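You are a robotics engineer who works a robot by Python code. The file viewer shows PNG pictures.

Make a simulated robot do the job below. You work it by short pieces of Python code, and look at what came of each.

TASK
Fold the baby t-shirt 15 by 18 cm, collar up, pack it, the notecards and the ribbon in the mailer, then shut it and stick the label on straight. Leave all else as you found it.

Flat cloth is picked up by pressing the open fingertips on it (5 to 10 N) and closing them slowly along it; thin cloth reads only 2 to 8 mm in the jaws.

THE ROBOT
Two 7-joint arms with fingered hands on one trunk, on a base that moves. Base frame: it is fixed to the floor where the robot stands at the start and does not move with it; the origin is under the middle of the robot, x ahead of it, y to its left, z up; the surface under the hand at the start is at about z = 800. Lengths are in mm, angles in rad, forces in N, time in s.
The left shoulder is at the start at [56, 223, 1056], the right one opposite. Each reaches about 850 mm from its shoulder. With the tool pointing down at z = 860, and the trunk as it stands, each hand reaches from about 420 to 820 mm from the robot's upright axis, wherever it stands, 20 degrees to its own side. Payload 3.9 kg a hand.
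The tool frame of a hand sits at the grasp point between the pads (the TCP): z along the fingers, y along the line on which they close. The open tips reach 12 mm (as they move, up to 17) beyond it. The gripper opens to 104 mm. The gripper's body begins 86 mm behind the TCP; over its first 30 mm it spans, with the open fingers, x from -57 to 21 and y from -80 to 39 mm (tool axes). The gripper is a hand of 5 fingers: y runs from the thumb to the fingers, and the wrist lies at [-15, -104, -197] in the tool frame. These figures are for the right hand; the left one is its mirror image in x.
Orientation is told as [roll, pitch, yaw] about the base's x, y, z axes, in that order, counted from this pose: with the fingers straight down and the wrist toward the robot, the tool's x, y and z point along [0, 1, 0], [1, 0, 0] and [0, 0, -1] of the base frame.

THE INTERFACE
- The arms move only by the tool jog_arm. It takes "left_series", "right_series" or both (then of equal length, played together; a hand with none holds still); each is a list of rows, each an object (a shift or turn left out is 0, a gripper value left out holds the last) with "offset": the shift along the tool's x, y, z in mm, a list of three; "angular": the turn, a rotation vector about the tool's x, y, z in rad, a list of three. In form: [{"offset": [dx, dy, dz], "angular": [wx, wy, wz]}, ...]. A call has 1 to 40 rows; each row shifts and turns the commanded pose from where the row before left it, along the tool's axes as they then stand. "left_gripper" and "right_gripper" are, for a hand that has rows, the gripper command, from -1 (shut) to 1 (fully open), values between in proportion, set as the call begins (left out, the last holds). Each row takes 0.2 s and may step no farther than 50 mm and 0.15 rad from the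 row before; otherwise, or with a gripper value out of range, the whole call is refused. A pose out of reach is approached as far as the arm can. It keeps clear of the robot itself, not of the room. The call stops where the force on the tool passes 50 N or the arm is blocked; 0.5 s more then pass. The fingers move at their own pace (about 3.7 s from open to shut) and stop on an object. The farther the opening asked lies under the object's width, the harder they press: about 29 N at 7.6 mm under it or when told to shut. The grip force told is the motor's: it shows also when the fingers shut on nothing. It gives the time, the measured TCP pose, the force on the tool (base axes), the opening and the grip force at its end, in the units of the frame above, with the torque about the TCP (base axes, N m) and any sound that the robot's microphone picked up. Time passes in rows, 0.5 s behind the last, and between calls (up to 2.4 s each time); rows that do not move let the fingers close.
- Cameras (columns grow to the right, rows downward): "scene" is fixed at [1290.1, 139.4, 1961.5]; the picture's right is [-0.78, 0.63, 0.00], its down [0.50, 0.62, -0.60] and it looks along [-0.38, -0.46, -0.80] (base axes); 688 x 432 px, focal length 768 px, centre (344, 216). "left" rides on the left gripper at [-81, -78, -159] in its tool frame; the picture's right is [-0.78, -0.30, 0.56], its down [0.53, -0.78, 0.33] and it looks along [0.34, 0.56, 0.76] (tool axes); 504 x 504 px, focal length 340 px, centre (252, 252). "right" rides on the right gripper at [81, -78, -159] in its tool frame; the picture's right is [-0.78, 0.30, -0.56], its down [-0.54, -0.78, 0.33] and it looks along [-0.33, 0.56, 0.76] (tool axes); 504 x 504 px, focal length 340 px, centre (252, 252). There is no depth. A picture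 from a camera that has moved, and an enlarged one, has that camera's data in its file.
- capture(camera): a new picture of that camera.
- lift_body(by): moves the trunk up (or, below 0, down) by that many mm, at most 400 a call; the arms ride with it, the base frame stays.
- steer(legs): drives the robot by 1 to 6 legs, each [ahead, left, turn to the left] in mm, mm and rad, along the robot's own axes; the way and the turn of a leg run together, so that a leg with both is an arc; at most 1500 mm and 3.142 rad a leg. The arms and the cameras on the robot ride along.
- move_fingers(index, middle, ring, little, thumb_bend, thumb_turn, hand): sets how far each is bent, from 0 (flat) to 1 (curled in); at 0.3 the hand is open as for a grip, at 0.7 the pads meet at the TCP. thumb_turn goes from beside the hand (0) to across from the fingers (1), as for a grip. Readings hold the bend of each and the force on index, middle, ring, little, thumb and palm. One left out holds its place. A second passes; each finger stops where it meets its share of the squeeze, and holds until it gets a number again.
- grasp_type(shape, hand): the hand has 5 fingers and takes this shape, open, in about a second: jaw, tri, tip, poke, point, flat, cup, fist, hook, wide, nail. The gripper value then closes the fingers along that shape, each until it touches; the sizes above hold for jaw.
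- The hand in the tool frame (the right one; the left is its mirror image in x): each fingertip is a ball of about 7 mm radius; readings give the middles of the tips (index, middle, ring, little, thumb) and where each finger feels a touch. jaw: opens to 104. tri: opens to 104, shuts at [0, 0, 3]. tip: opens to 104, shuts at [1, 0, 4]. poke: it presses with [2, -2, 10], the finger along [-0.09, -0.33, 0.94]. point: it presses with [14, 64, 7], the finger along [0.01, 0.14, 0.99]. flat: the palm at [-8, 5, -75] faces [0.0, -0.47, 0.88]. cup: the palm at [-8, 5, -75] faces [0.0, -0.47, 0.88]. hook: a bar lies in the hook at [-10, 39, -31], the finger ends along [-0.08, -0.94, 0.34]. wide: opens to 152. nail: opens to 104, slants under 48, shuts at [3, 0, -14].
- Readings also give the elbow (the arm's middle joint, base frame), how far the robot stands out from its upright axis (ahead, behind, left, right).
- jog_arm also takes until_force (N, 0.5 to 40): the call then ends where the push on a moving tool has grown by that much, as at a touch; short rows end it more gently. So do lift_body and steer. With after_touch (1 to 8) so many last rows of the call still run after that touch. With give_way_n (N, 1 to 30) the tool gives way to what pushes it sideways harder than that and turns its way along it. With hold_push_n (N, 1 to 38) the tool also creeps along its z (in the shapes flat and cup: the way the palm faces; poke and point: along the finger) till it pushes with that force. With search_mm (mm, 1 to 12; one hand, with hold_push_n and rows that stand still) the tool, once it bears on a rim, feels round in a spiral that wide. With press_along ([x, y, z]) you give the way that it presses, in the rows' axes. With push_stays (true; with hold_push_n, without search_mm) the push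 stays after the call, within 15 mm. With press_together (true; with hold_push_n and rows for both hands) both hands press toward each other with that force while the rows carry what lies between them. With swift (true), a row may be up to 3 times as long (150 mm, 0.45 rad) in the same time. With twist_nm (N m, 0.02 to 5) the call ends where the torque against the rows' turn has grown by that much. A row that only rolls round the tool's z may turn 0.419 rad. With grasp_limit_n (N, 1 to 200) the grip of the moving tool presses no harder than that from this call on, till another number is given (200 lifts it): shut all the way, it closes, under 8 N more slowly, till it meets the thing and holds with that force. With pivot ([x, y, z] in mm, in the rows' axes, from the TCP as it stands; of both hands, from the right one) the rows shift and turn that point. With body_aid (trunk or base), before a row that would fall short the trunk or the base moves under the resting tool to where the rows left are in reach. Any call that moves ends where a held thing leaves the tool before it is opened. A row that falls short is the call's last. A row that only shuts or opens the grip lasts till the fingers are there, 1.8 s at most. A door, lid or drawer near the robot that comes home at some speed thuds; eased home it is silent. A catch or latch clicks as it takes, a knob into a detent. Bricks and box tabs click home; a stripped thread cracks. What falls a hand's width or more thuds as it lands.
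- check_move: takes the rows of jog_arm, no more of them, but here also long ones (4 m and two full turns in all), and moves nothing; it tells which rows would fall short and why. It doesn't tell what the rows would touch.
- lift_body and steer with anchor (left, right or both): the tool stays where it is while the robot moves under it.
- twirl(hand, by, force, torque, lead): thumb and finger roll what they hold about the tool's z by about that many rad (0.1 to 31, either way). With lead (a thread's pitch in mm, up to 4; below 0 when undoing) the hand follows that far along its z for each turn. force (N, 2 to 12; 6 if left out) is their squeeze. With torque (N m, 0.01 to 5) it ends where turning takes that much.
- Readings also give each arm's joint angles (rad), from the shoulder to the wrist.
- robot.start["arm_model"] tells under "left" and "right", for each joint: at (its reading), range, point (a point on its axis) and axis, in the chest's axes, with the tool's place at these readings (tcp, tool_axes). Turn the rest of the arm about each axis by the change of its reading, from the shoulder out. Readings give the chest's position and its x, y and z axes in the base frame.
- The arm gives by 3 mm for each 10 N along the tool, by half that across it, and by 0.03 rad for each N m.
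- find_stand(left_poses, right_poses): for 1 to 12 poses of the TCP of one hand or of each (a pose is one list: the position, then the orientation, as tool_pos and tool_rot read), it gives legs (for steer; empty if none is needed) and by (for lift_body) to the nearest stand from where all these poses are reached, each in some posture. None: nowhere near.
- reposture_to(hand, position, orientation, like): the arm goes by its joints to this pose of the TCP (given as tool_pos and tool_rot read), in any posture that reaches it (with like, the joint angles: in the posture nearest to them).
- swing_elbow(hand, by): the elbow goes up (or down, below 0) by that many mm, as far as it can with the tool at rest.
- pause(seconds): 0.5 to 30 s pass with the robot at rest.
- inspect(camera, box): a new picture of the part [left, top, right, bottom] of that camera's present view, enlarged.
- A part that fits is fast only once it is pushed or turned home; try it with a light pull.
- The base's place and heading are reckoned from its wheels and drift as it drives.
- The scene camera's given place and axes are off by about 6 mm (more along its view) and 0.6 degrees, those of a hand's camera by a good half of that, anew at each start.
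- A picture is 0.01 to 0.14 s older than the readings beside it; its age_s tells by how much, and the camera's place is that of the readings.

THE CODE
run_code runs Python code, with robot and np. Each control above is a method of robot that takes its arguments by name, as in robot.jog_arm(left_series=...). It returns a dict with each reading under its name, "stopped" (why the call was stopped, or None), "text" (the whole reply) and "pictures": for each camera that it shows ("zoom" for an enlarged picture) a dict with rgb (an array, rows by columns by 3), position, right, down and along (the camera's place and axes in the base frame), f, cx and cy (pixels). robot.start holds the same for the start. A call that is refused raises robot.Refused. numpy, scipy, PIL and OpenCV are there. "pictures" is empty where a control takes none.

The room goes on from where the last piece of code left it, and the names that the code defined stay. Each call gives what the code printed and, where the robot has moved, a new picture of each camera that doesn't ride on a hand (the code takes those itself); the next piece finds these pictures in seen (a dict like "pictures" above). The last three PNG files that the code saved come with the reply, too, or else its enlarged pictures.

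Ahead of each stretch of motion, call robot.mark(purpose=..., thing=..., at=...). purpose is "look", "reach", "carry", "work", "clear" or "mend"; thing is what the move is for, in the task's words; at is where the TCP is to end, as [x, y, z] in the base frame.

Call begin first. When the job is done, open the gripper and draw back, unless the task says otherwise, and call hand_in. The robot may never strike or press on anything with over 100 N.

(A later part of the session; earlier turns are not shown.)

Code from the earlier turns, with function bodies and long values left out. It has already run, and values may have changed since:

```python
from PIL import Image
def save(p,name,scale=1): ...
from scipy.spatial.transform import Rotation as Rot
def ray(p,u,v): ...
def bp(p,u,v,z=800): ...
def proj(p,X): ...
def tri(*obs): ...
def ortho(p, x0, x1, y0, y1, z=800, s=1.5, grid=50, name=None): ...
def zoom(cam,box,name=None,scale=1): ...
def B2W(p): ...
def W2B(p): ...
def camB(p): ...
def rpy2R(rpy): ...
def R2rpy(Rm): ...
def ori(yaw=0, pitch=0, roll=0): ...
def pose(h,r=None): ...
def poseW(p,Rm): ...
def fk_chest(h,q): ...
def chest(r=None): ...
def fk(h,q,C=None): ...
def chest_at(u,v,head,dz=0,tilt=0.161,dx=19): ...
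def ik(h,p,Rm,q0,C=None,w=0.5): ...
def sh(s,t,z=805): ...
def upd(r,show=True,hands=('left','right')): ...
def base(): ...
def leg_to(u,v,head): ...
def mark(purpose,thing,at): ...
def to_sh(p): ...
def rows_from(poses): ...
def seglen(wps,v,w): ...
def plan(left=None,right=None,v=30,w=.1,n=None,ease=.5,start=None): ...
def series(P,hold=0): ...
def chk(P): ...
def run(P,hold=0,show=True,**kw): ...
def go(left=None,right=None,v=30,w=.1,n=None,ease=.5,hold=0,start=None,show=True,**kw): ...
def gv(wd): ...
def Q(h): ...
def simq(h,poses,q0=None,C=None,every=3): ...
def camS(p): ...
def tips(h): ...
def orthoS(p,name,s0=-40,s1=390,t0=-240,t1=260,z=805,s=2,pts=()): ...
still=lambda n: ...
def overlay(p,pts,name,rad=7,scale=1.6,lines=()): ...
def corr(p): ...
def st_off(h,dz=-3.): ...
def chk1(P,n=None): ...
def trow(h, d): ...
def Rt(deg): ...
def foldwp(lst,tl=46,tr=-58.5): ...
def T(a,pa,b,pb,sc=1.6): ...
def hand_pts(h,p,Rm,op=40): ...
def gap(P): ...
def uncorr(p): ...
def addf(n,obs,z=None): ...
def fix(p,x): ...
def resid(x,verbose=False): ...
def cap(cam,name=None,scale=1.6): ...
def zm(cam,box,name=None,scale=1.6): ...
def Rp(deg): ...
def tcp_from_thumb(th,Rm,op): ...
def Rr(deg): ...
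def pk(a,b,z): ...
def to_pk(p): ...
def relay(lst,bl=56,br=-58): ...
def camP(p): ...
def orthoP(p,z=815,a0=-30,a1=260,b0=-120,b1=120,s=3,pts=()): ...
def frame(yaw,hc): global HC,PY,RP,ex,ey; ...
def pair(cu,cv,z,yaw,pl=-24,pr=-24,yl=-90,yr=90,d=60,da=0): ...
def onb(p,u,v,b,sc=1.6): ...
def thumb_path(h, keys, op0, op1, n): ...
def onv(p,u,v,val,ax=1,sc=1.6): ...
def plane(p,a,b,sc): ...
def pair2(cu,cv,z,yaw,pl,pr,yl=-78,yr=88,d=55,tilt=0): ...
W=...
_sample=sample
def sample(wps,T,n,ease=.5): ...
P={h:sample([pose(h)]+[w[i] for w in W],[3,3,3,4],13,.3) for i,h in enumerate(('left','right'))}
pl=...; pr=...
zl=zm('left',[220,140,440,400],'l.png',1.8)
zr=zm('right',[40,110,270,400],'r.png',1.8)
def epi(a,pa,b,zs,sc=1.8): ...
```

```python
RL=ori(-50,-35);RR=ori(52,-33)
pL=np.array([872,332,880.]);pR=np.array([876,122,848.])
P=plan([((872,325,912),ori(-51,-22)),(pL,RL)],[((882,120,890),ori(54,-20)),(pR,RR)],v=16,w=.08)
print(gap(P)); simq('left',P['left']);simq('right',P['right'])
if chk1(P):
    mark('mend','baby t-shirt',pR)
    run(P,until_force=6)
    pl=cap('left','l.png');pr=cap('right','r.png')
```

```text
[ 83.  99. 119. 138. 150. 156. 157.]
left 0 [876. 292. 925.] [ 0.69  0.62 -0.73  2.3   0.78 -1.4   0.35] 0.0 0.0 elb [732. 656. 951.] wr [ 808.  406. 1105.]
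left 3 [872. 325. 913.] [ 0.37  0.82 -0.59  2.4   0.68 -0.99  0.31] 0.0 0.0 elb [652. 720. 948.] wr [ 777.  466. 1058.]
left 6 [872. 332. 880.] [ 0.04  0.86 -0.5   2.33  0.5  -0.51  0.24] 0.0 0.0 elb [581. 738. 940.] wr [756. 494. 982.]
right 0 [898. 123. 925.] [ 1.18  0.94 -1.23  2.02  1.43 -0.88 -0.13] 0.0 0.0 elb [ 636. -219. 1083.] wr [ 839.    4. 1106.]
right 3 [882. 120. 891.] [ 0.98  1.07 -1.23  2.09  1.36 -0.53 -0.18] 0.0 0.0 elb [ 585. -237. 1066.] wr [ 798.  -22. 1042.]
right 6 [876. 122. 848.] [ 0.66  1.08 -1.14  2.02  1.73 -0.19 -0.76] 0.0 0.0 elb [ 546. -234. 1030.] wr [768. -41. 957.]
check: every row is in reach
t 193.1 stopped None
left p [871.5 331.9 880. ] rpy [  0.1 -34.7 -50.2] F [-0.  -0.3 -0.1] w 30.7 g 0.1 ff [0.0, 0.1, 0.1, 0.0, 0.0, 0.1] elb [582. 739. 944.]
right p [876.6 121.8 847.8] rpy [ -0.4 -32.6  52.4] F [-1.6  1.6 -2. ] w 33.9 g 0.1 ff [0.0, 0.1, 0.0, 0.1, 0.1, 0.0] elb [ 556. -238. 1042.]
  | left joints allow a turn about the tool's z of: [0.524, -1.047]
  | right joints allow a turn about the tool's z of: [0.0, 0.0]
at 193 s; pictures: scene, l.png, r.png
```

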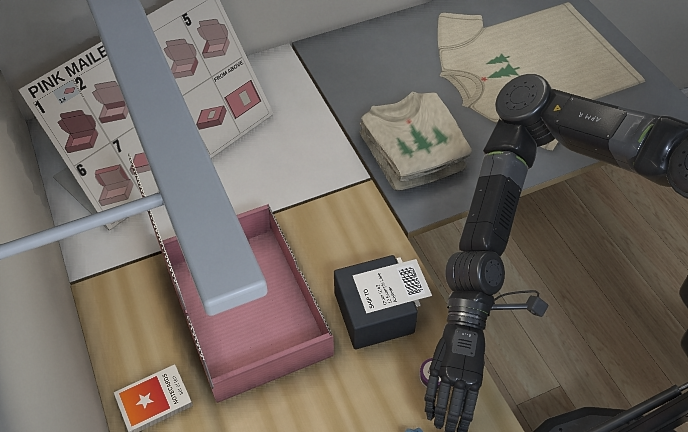

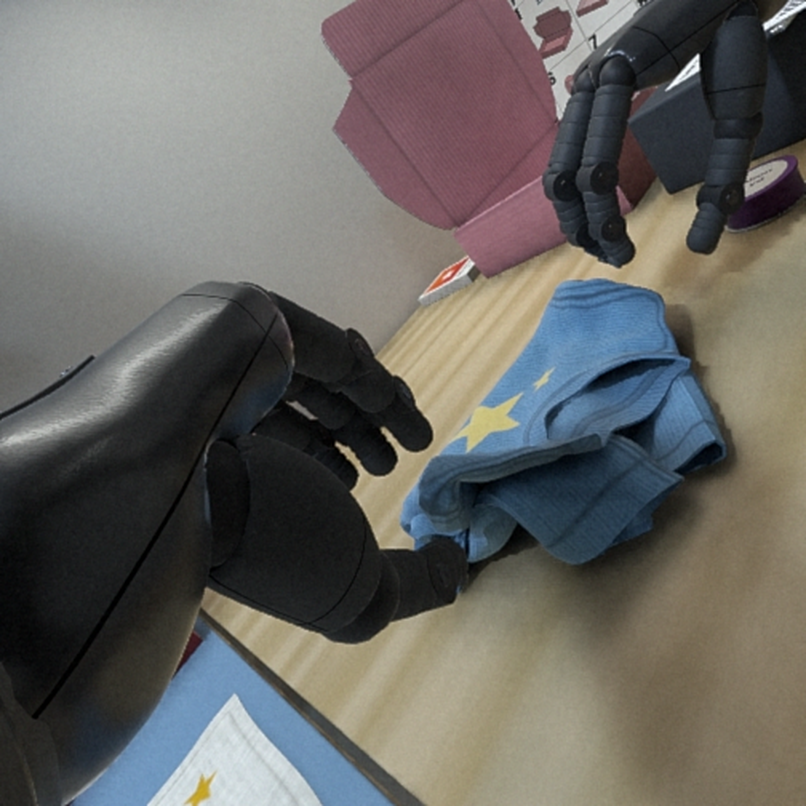

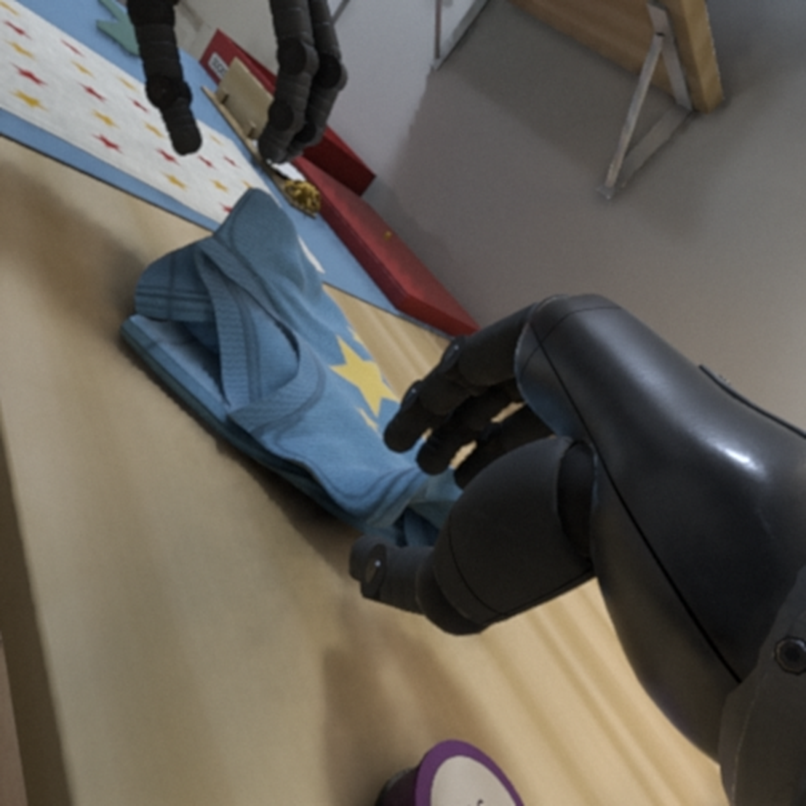

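```python
zl2=zm('left',[235,230,395,390],'l.png',1.8)
zr2=zm('right',[150,230,310,390],'r.png',1.8)
print(T(pl,(420,480),pr,(252,190)))
print(T(pl,(603,441),pr,(196,249)))
print(T(pl,(660,298),pr,(340,505)))
```

```text
(array([892.58, 317.58, 868.24]), [np.float64(3.5351220238510233), np.float64(3.535122023851087)])
(array([851.31, 268.99, 840.29]), [np.float64(1.4449330513310177), np.float64(1.4449330513310847)])
(array([882.45, 138.93, 820.53]), [np.float64(0.9203470654179959), np.float64(0.9203470654179992)])
at 193 s; pictures: l.png, r.png
```

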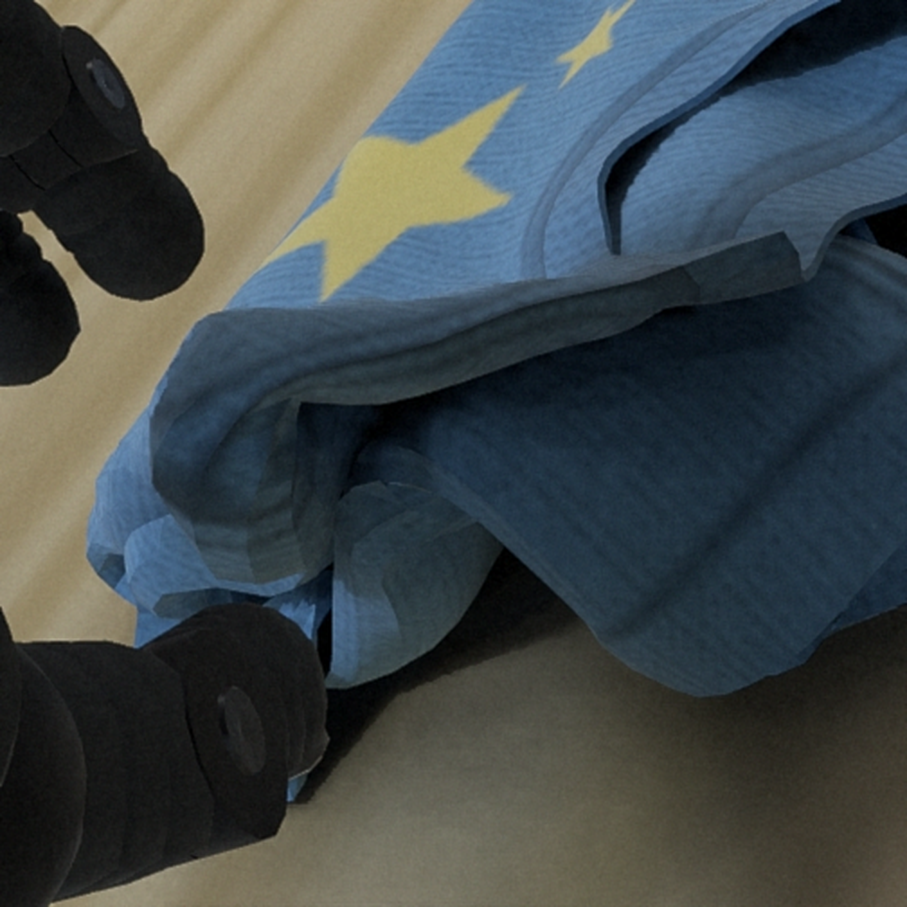

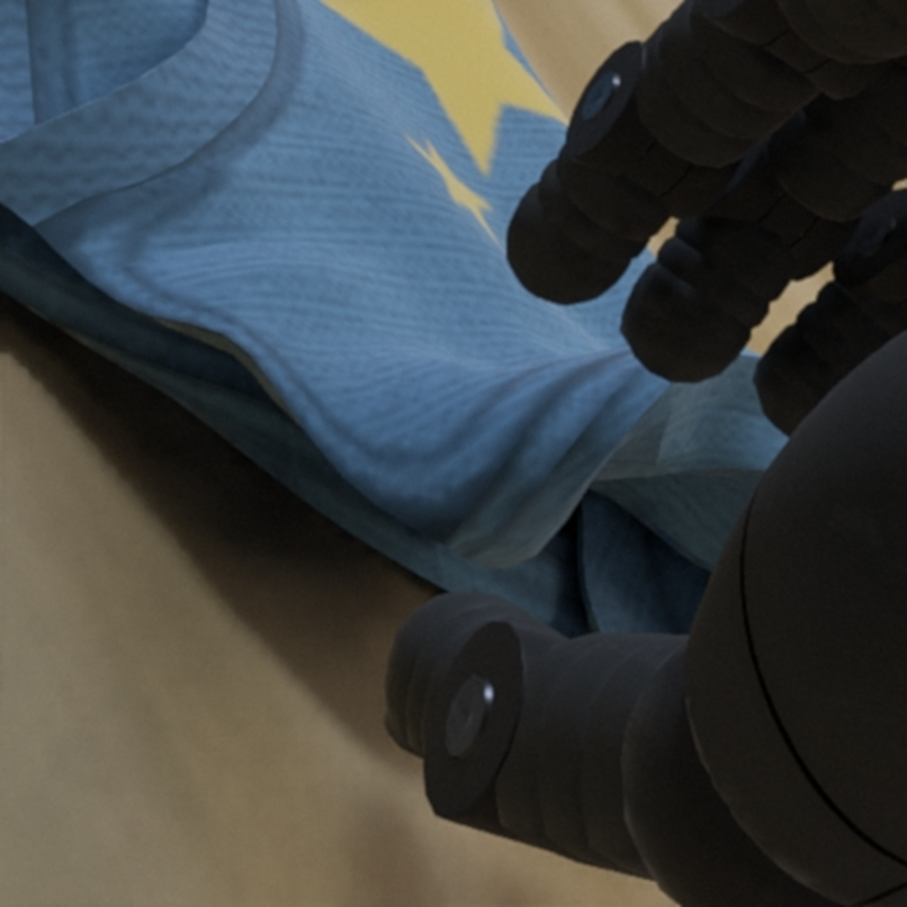

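```python
RL=ori(-46,-35);RR=ori(52,-33)
gL=np.array([896,309,857.]);gR=np.array([895,144,824.5])
P=plan([((880,324,863),ori(-48,-35)),(gL,RL)],[((885,132,829),RR),(gR,RR)],v=9,w=.08)
mark('mend','baby t-shirt',gR)
run(P,until_force=6)
P={'left':sample([pose('left'),(gL+[0,0,-1],RL)],[1],7,0),'right':sample([pose('right'),(gR+[0,0,-5],RR)],[1],7,0)}
run(P,hold=1,left_gripper=-1,right_gripper=-1)
go([(gL+[-2,3,22],RL)],[(gR+[-2,-6,45],RR)],v=12)
pl=cap('left','l.png');pr=cap('right','r.png')
```

```text
t 195.4 stopped None
left p [896.2 309.  857.3] rpy [  0.2 -35.1 -46. ] F [-0.3 -0.5 -0.4] w 30.7 g 0.0 ff [0.0, 0.0, 0.0, 0.0, 0.0, 0.0] elb [582. 694. 903.]
right p [894.5 143.5 824.8] rpy [ -0.1 -33.1  52.2] F [-1.8  1.5 -0.3] w 33.9 g 0.0 ff [0.0, 0.0, 0.0, 0.0, 1.5, 0.1] elb [ 581. -223. 1024.]
  | left joints allow a turn about the tool's z of: [0.698, -0.873]
  | right joints allow a turn about the tool's z of: [0.0, 0.0]
t 199.4 stopped None
left p [896.1 309.3 856.4] rpy [  0.1 -35.1 -46. ] F [-0.1 -0.2 -0.3] w 0.0 g 29.0 ff [0.1, 0.1, 0.0, 0.0, 0.0, 0.1] elb [582. 695. 903.]
right p [894.8 144.4 819.2] rpy [  0.3 -33.1  51.7] F [-1.7  1.6 -1.8] w 0.0 g 28.9 ff [0.1, 0.1, 0.0, 0.0, 0.0, 0.0] elb [ 580. -220. 1019.]
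  | left joints allow a turn about the tool's z of: [0.698, -0.873]
  | right joints allow a turn about the tool's z of: [0.0, 0.0]
t 200.9 stopped None
left p [894.8 311.5 879.2] rpy [ -0.1 -34.7 -45.9] F [-0.  -0.6 -0.3] w 0.0 g 29.1 ff [0.0, 0.1, 0.0, 0.1, 0.1, 0.0] elb [590. 699. 908.]
right p [893.  138.3 869.5] rpy [  0.3 -33.1  51.8] F [-1.5  1.7 -2.3] w 0.0 g 28.9 ff [0.1, 0.1, 0.0, 0.1, 0.0, 0.1] elb [ 575. -234. 1044.]
  | left joints allow a turn about the tool's z of: [0.698, -0.873]
  | right joints allow a turn about the tool's z of: [0.0, 0.0]
at 201 s; pictures: scene, l.png, r.png
```

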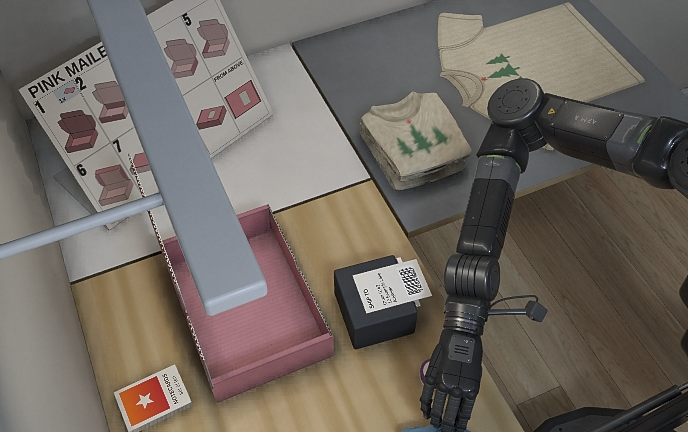

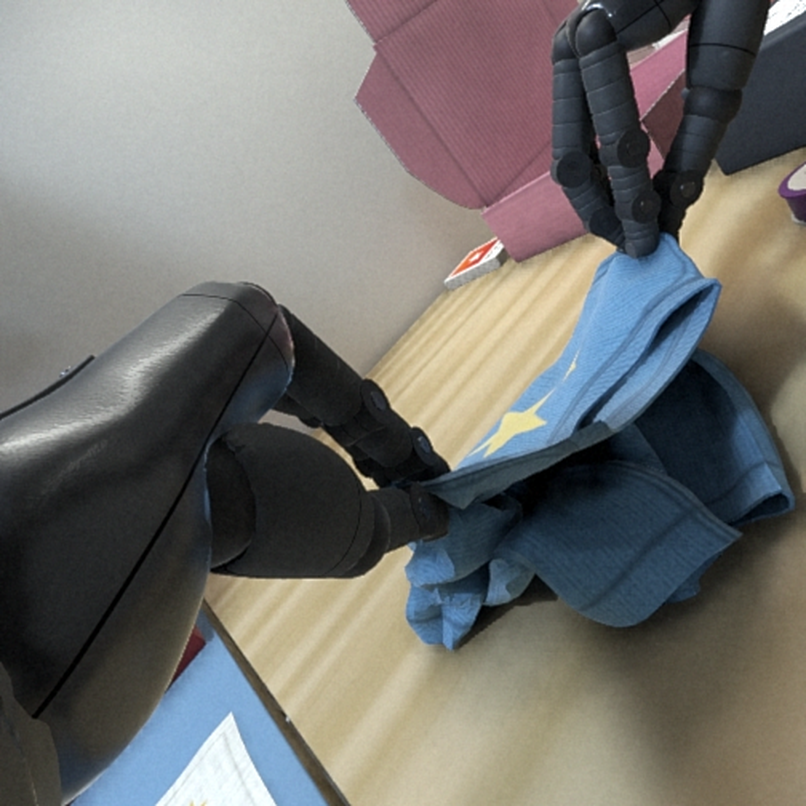

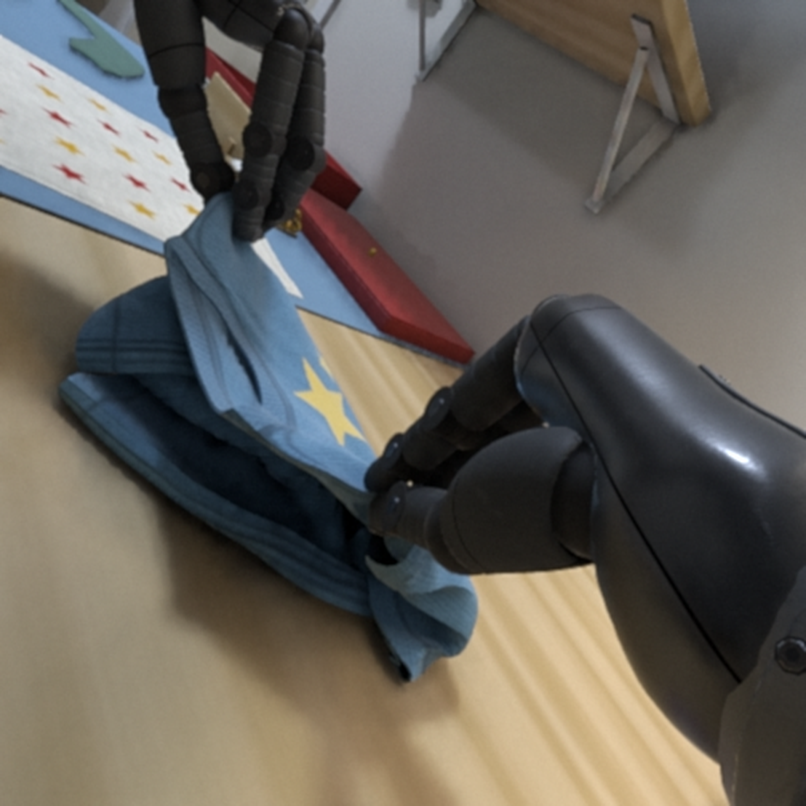

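```python
def sp(u,c,z,d,yaw,pit,psi=0):
    Rz=Rot.from_euler('z',np.radians(psi)).as_matrix(); C_=np.array([u,c,z],float)
    return (C_+Rz@[0,d,0],ori(psi-yaw,pit)),(C_+Rz@[0,-d,0],ori(psi+yaw,pit))
def P2(W,**k): return plan([w[0] for w in W],[w[1] for w in W],**k)
W=[sp(900,218,950,89,45,-30),sp(870,206,1070,91,40,-22),sp(815,200,1150,92,35,-15)]
P=P2(W,v=24,w=.08)
print(len(P['left']),gap(P)); simq('left',P['left']);simq('right',P['right'])
if chk1(P):
    mark('mend','baby t-shirt',W[-1][1][0])
    run(P)
    pl=cap('left','l.png');pr=cap('right','r.png')
```

```text
14 [119. 120. 121. 122. 124. 125. 124. 122. 121. 120. 119. 118. 117. 117.]
left 0 [895. 311. 879.] [ 0.1   0.7  -0.52  2.29  0.4  -0.64  0.26] 0.0 0.0 elb [591. 699. 907.] wr [768. 465. 982.]
left 3 [900. 309. 927.] [ 0.26  0.69 -0.51  2.37  0.48 -0.9   0.32] 0.0 0.0 elb [632. 690. 912.] wr [ 775.  456. 1040.]
left 6 [ 892.  303. 1004.] [ 0.58  0.6  -0.52  2.47  0.59 -1.35  0.47] 0.0 0.0 elb [710. 656. 933.] wr [ 769.  437. 1134.]
left 9 [ 864.  296. 1084.] [ 1.01  0.45 -0.56  2.48  0.8  -1.82  0.71] 3.0 0.015 elb [ 804.  601. 1004.] wr [ 748.  412. 1235.]
left 12 [ 825.  293. 1139.] [ 1.4   0.44 -0.68  2.47  1.09 -1.98  1.07] 0.0 0.0 elb [ 846.  590. 1113.] wr [ 708.  395. 1300.]
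left 13 [ 815.  292. 1150.] [ 1.5   0.45 -0.71  2.46  1.17 -1.98  1.15] 0.0 0.0 elb [ 849.  591. 1142.] wr [ 699.  391. 1314.]
right 0 [893. 138. 869.] [ 0.86  1.06 -1.3   2.02  1.48 -0.17 -0.42] 0.0 0.0 elb [ 574. -232. 1045.] wr [785. -25. 978.]
right 3 [900. 132. 925.] [ 0.8   1.07 -1.05  2.15  1.09 -0.4   0.07] 0.0 0.0 elb [ 568. -234. 1044.] wr [ 781.  -19. 1040.]
right 6 [ 892.  122. 1005.] [ 0.97  1.09 -0.93  2.28  1.11 -0.71  0.3 ] 0.0 0.0 elb [ 580. -240. 1073.] wr [ 769.  -12. 1135.]
right 9 [ 864.  114. 1084.] [ 1.23  1.09 -0.84  2.35  1.31 -1.03  0.45] 0.0 0.0 elb [ 599. -243. 1113.] wr [ 743.   -4. 1232.]
right 12 [ 825.  109. 1139.] [ 1.45  1.06 -0.78  2.38  1.49 -1.29  0.59] 0.0 0.0 elb [ 615. -240. 1149.] wr [ 708.    6. 1300.]
right 13 [ 815.  108. 1150.] [ 1.5   1.05 -0.77  2.38  1.53 -1.35  0.62] 0.0 0.0 elb [ 618. -238. 1158.] wr [ 699.    9. 1313.]
check: every row is in reach
t 204.9 stopped None
left p [ 814.2  293.7 1150. ] rpy [ -0.2 -15.1 -35. ] F [ 0.1 -0.1 -0.4] w 0.0 g 29.2 ff [0.0, 0.0, 0.0, 0.0, 0.1, 0.0] elb [ 846.  603. 1151.]
right p [ 815.6  108.9 1149.3] rpy [ -0.1 -14.8  35. ] F [-0.5  0.9 -0.8] w 0.0 g 28.7 ff [0.0, 0.0, 0.1, 0.0, 0.0, 0.0] elb [ 626. -237. 1157.]
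  | left joints allow a turn about the tool's z of: [4.189, -2.618]
  | right joints allow a turn about the tool's z of: [2.967, -3.665]
at 206 s; pictures: scene, l.png, r.png
```

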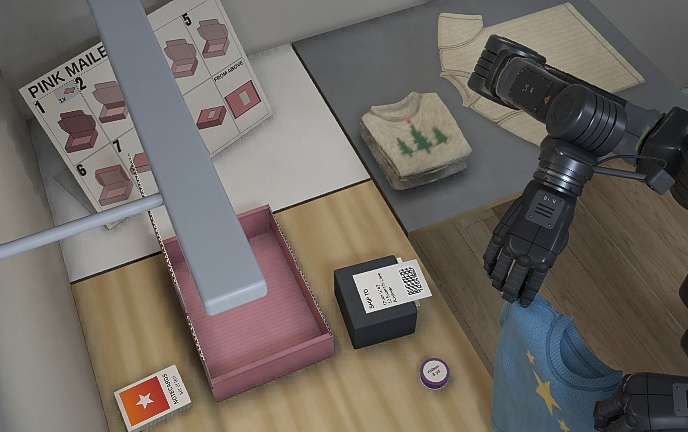

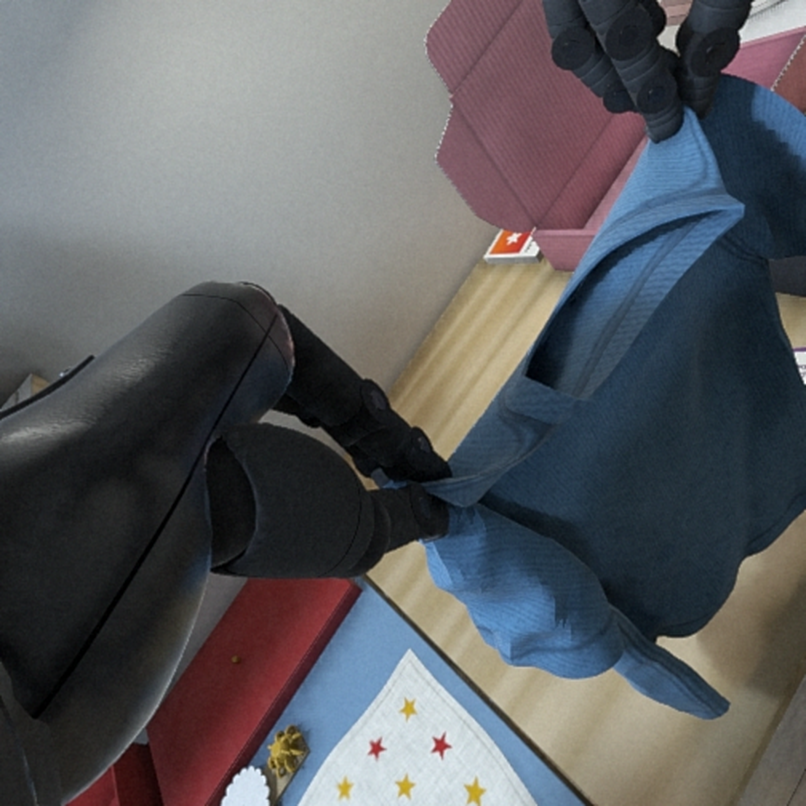

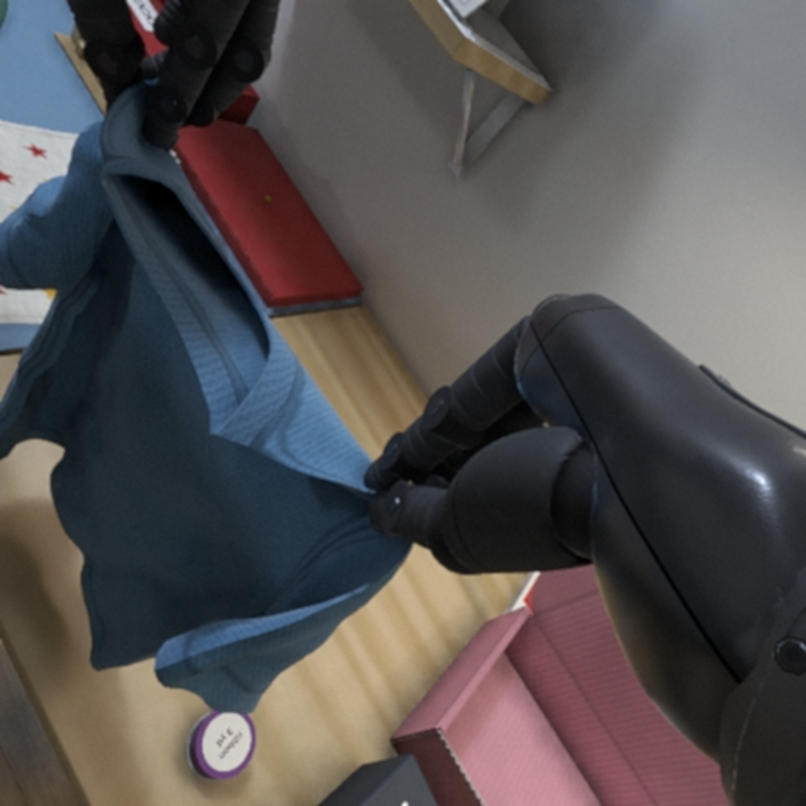

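```python
zl=zm('left',[250,280,480,504],'l.png',1.8)
zr=zm('right',[0,40,260,460],'r.png',1.8)
zs=zm('scene',[440,260,688,432],'a.png',1.6)
for n,a,b in[('hem L corner',(727,708),(0,440)),('hem mid',(680,637),(52,480)),('hem mid2',(745,560),(82,570))]:
    print(n,T(pl,a,pr,b))
```

```text
hem L corner (array([792.97, 290.98, 878.87]), [np.float64(10.87987906038721), np.float64(10.879879060387001)])
hem mid (array([838.18, 268.23, 832.83]), [np.float64(0.012800870796935999), np.float64(0.012800870797276159)])
hem mid2 (array([828.02, 194.69, 828.12]), [np.float64(1.0579087970597971), np.float64(1.0579087970598768)])
at 206 s; pictures: l.png, r.png, a.png
```

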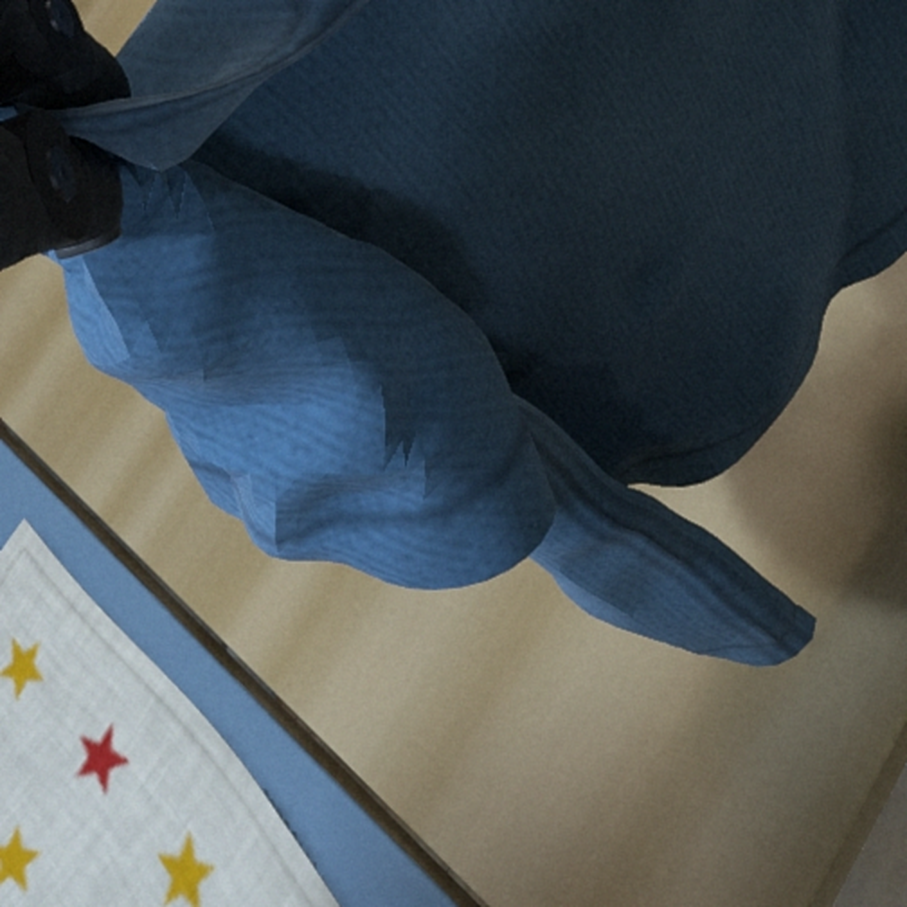

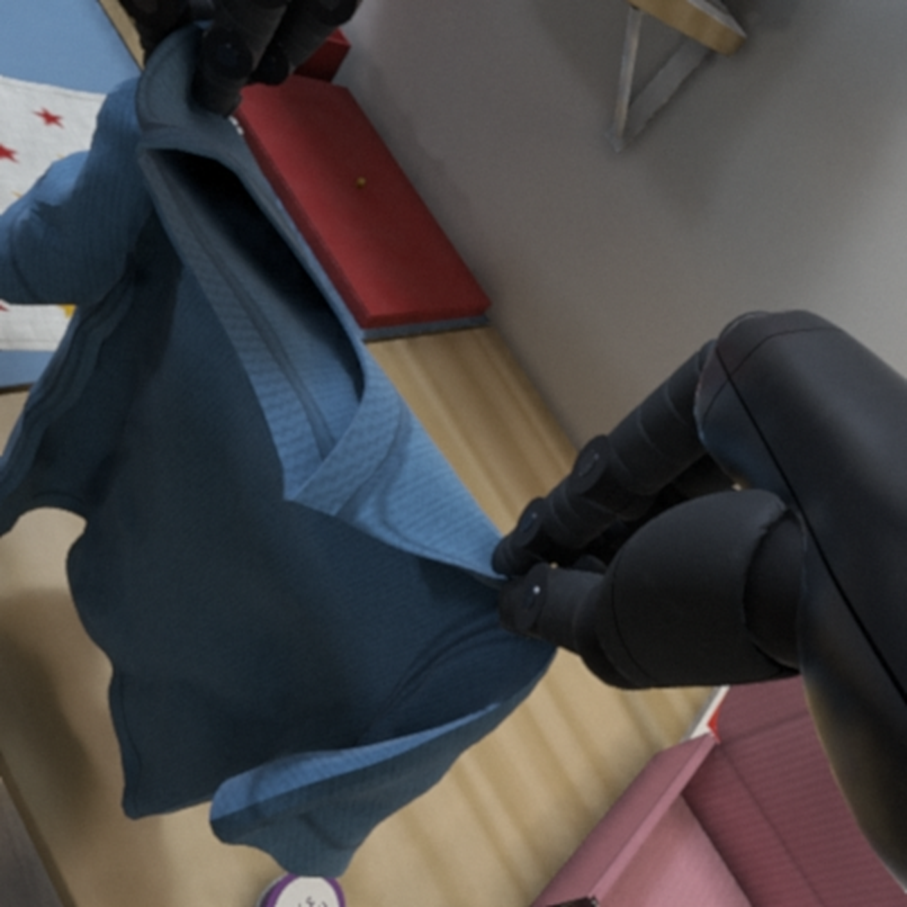

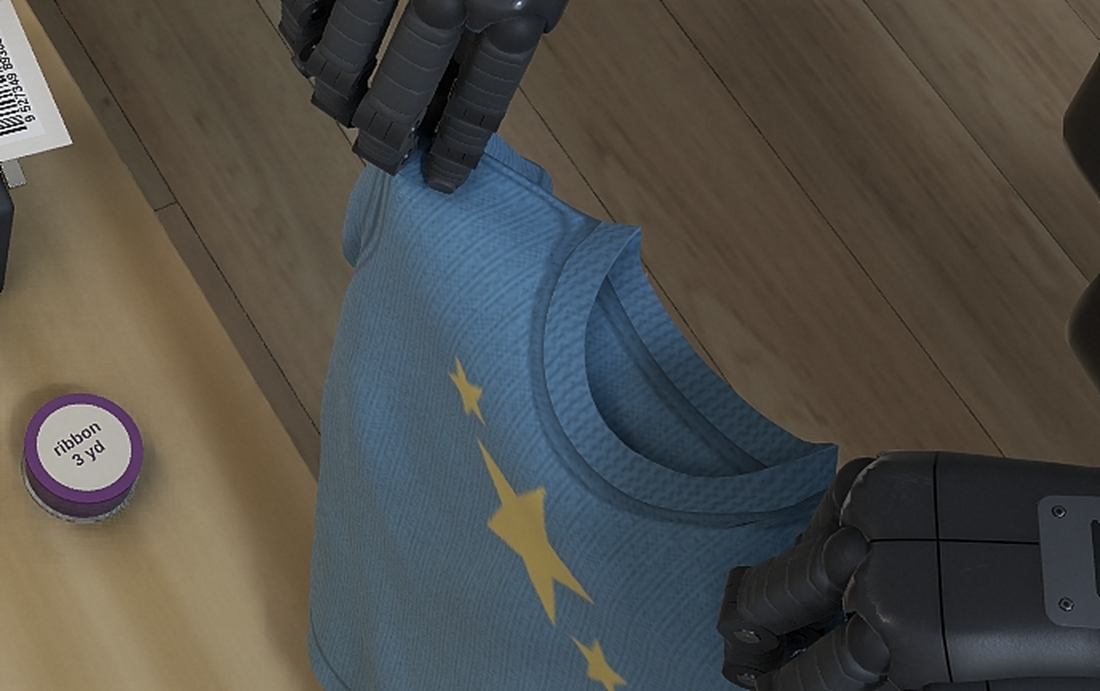

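```python
W=[sp(795,200,1125,92,35,-14),sp(835,200,1085,92,35,-12),sp(940,200,990,92,33,-8),sp(1050,200,890,92,30,-3),sp(1105,200,842,92,28,3),sp(1122,200,824,92,26,6)]
P=P2(W,v=22,w=.08,ease=.4)
print(len(P['left']),gap(P)); simq('left',P['left']);simq('right',P['right'])
if chk1(P):
    mark('mend','baby t-shirt',W[-1][1][0])
    run(P)
    pl=cap('left','l.png');pr=cap('right','r.png')
```

```text
23 [118. 117. 116. 115. 114. 114. 113. 113. 112. 112. 111. 107. 102.  98.  93.  89.  85.  79.  72.  66.  60.  52.  44.]
left 0 [ 814.  294. 1150.] [ 1.52  0.48 -0.74  2.47  1.19 -1.93  1.17] 0.0 0.0 elb [ 846.  602. 1150.] wr [ 699.  394. 1313.]
left 3 [ 801.  292. 1113.] [ 1.57  0.53 -0.9   2.48  1.21 -1.84  1.25] 8.5 0.047 elb [ 842.  614. 1161.] wr [ 701.  380. 1292.]
left 6 [ 853.  292. 1068.] [ 1.43  0.66 -1.02  2.45  1.   -1.65  1.12] 0.0 0.0 elb [ 823.  652. 1122.] wr [ 745.  385. 1241.]
left 9 [ 908.  292. 1019.] [ 1.31  0.7  -1.11  2.29  0.88 -1.49  0.98] 0.0 0.0 elb [ 811.  664. 1093.] wr [ 804.  379. 1197.]
left 12 [965. 292. 967.] [ 1.24  0.68 -1.17  2.08  0.81 -1.34  0.86] 0.0 0.0 elb [ 807.  659. 1072.] wr [ 866.  373. 1150.]
left 15 [1021.  292.  916.] [ 1.2   0.62 -1.21  1.82  0.79 -1.2   0.75] 0.0 0.0 elb [ 811.  642. 1056.] wr [ 927.  366. 1105.]
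left 18 [1072.  292.  871.] [ 1.19  0.52 -1.24  1.52  0.84 -1.1   0.62] 0.0 0.0 elb [ 822.  610. 1047.] wr [ 987.  357. 1067.]
left 21 [1112.  292.  834.] [ 1.21  0.38 -1.25  1.2   0.91 -1.06  0.47] 0.0 0.0 elb [ 833.  568. 1045.] wr [1040.  346. 1039.]
left 22 [1122.  292.  824.] [ 1.22  0.34 -1.25  1.1   0.93 -1.05  0.44] 0.0 0.0 elb [ 837.  553. 1045.] wr [1054.  342. 1031.]
right 0 [ 816.  109. 1149.] [ 1.5   1.03 -0.76  2.38  1.52 -1.36  0.63] 0.0 0.0 elb [ 622. -237. 1156.] wr [ 700.   10. 1313.]
right 3 [ 801.  108. 1113.] [ 1.41  1.09 -0.78  2.47  1.47 -1.31  0.65] 0.0 0.0 elb [ 603. -245. 1144.] wr [ 689.   11. 1280.]
right 6 [ 853.  108. 1068.] [ 1.31  1.02 -0.89  2.35  1.3  -1.25  0.56] 0.0 0.0 elb [ 623. -234. 1119.] wr [ 745.   15. 1241.]
right 9 [ 908.  108. 1019.] [ 1.23  0.92 -0.99  2.17  1.17 -1.19  0.47] 0.0 0.0 elb [ 645. -216. 1095.] wr [ 804.   21. 1197.]
right 12 [965. 108. 967.] [ 1.19  0.8  -1.07  1.94  1.09 -1.12  0.37] 0.0 0.0 elb [ 671. -192. 1073.] wr [ 866.   27. 1150.]
right 15 [1021.  108.  916.] [ 1.17  0.66 -1.13  1.67  1.06 -1.05  0.26] 0.0 0.0 elb [ 699. -160. 1056.] wr [ 927.   34. 1105.]
right 18 [1072.  108.  871.] [ 1.19  0.5  -1.16  1.35  1.09 -1.01  0.13] 0.0 0.0 elb [ 730. -118. 1048.] wr [ 987.   43. 1067.]
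right 21 [1112.  108.  834.] [ 1.23  0.32 -1.18  0.98  1.13 -0.99 -0.02] 0.0 0.0 elb [ 761.  -64. 1049.] wr [1040.   54. 1039.]
right 22 [1122.  108.  824.] [ 1.24  0.25 -1.19  0.85  1.14 -0.99 -0.06] 0.0 0.0 elb [ 769.  -45. 1052.] wr [1054.   58. 1031.]
check: left hand would fall short: row 2 (row 2: joint 4 at its end (1 is at the shoulder); short by 15.0 mm and 0.0 rad; another posture of the arm reaches the last pose; with body_aid the robot looks for a place from which the rows are in reach)
at 206 s; pictures: scene
```

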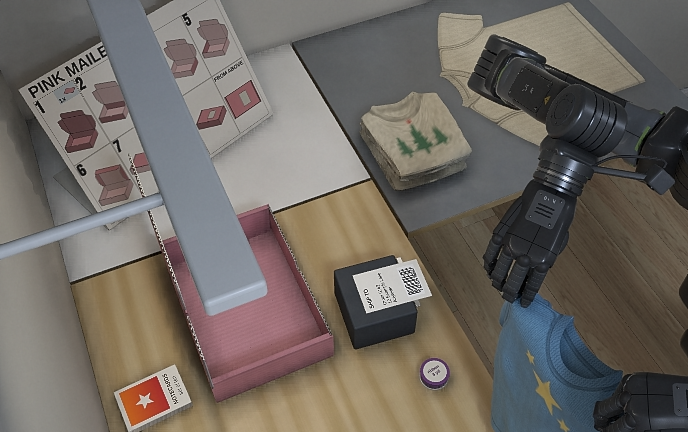

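```python
W=[sp(803,200,1122,92,38,-3),sp(840,200,1083,92,37,-2),sp(945,200,988,92,35,-1),sp(1055,200,890,92,33,1),sp(1110,200,842,92,32,4),sp(1128,200,824,92,31,6)]
P=P2(W,v=22,w=.08,ease=.4)
print(len(P['left']),gap(P))
if chk1(P):
    mark('mend','baby t-shirt',W[-1][1][0])
    run(P)
    pl=cap('left','l.png');pr=cap('right','r.png')
```

```text
24 [118. 114. 109. 105. 102. 102. 102. 102. 102. 101.  99.  97.  95.  93.  90.  88.  86.  83.  81.  77.  73.  70.  65.  60.]
check: every row is in reach
t 211.6 stopped None
left p [1129.4  292.5  824. ] rpy [  0.2   5.8 -31. ] F [-0.2 -1.1  0.2] w 0.0 g 29.0 ff [0.0, 0.0, 0.2, 0.0, 0.0, 0.0] elb [ 835.  549. 1041.]
right p [1129.4  108.4  824.8] rpy [-0.   5.9 30.8] F [-0.2  0.4 -0.4] w 0.0 g 28.6 ff [0.0, 0.0, 0.0, 0.1, 0.0, 0.1] elb [ 774.  -38. 1054.]
  | left joints allow a turn about the tool's z of: [0.698, -1.396]
  | right joints allow a turn about the tool's z of: [1.571, -0.349]
at 212 s; pictures: scene, l.png, r.png
```

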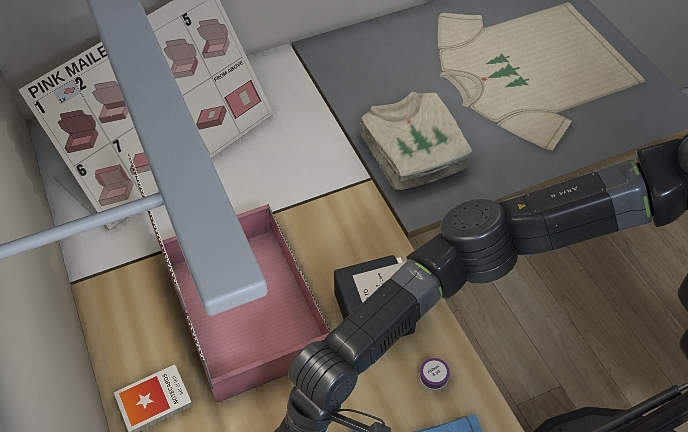

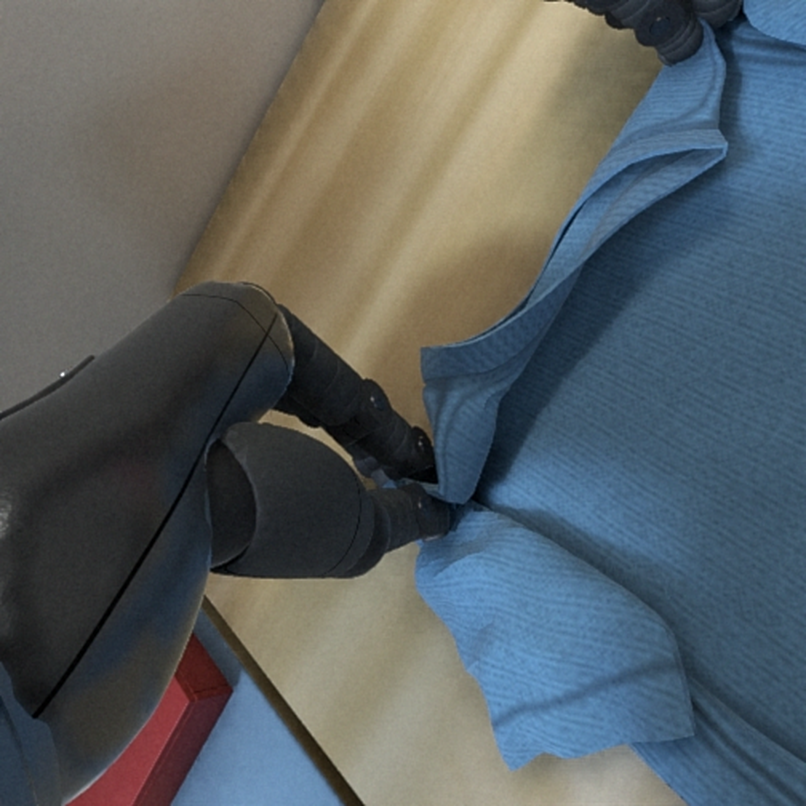

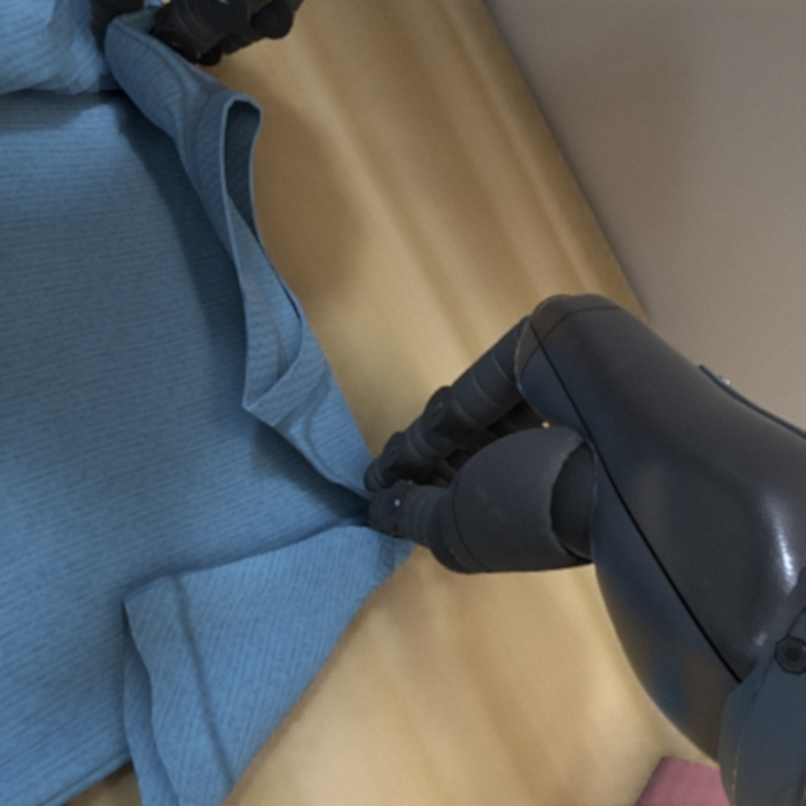

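```python
W=[sp(1139,200,823,86,31,6),sp(1153,200,838,86,32,5),sp(1150,200,885,92,33,3),sp(1050,200,955,112,32,0),sp(965,200,975,125,30,-2)]
P={h:sample([pose(h)]+[w[i] for w in W],[4,3,3,4,4],18,.2) for i,h in enumerate(('left','right'))}
print(gap(P))
if chk1(P):
    mark('mend','baby t-shirt',W[-1][1][0])
    run(P,left_gripper=gv(26),right_gripper=gv(26))
    pl=cap('left','l.png');pr=cap('right','r.png')
    Image.fromarray(np.hstack([ortho(pl,770,1200,20,380,z=806,s=1.9,grid=25),ortho(pr,770,1200,20,380,z=806,s=1.9,grid=25)])).save('a.png')
```

```text
[ 60.  56.  52.  50.  48.  49.  52.  54.  59.  67.  77.  87. 101. 114. 124. 131. 137. 141. 145.]
check: every row is in reach
t 216.3 stopped None
left p [964.7 324.7 976.6] rpy [  0.   -1.7 -30. ] F [ 0.2 -0.3 -0.4] w 24.6 g 0.0 ff [0.1, 0.0, 0.0, 0.0, 0.0, 0.0] elb [ 801.  672. 1080.]
right p [962.9  74.6 975.2] rpy [-0.1 -1.8 30.1] F [ 0.1 -0.1 -0.6] w 27.4 g 0.0 ff [0.0, 0.1, 0.0, 0.0, 0.0, 0.0] elb [ 669. -201. 1087.]
  | left joints allow a turn about the tool's z of: [3.491, -2.269]
  | right joints allow a turn about the tool's z of: [2.967, -3.142]
at 216 s; pictures: scene, l.png, r.png, a.png
```

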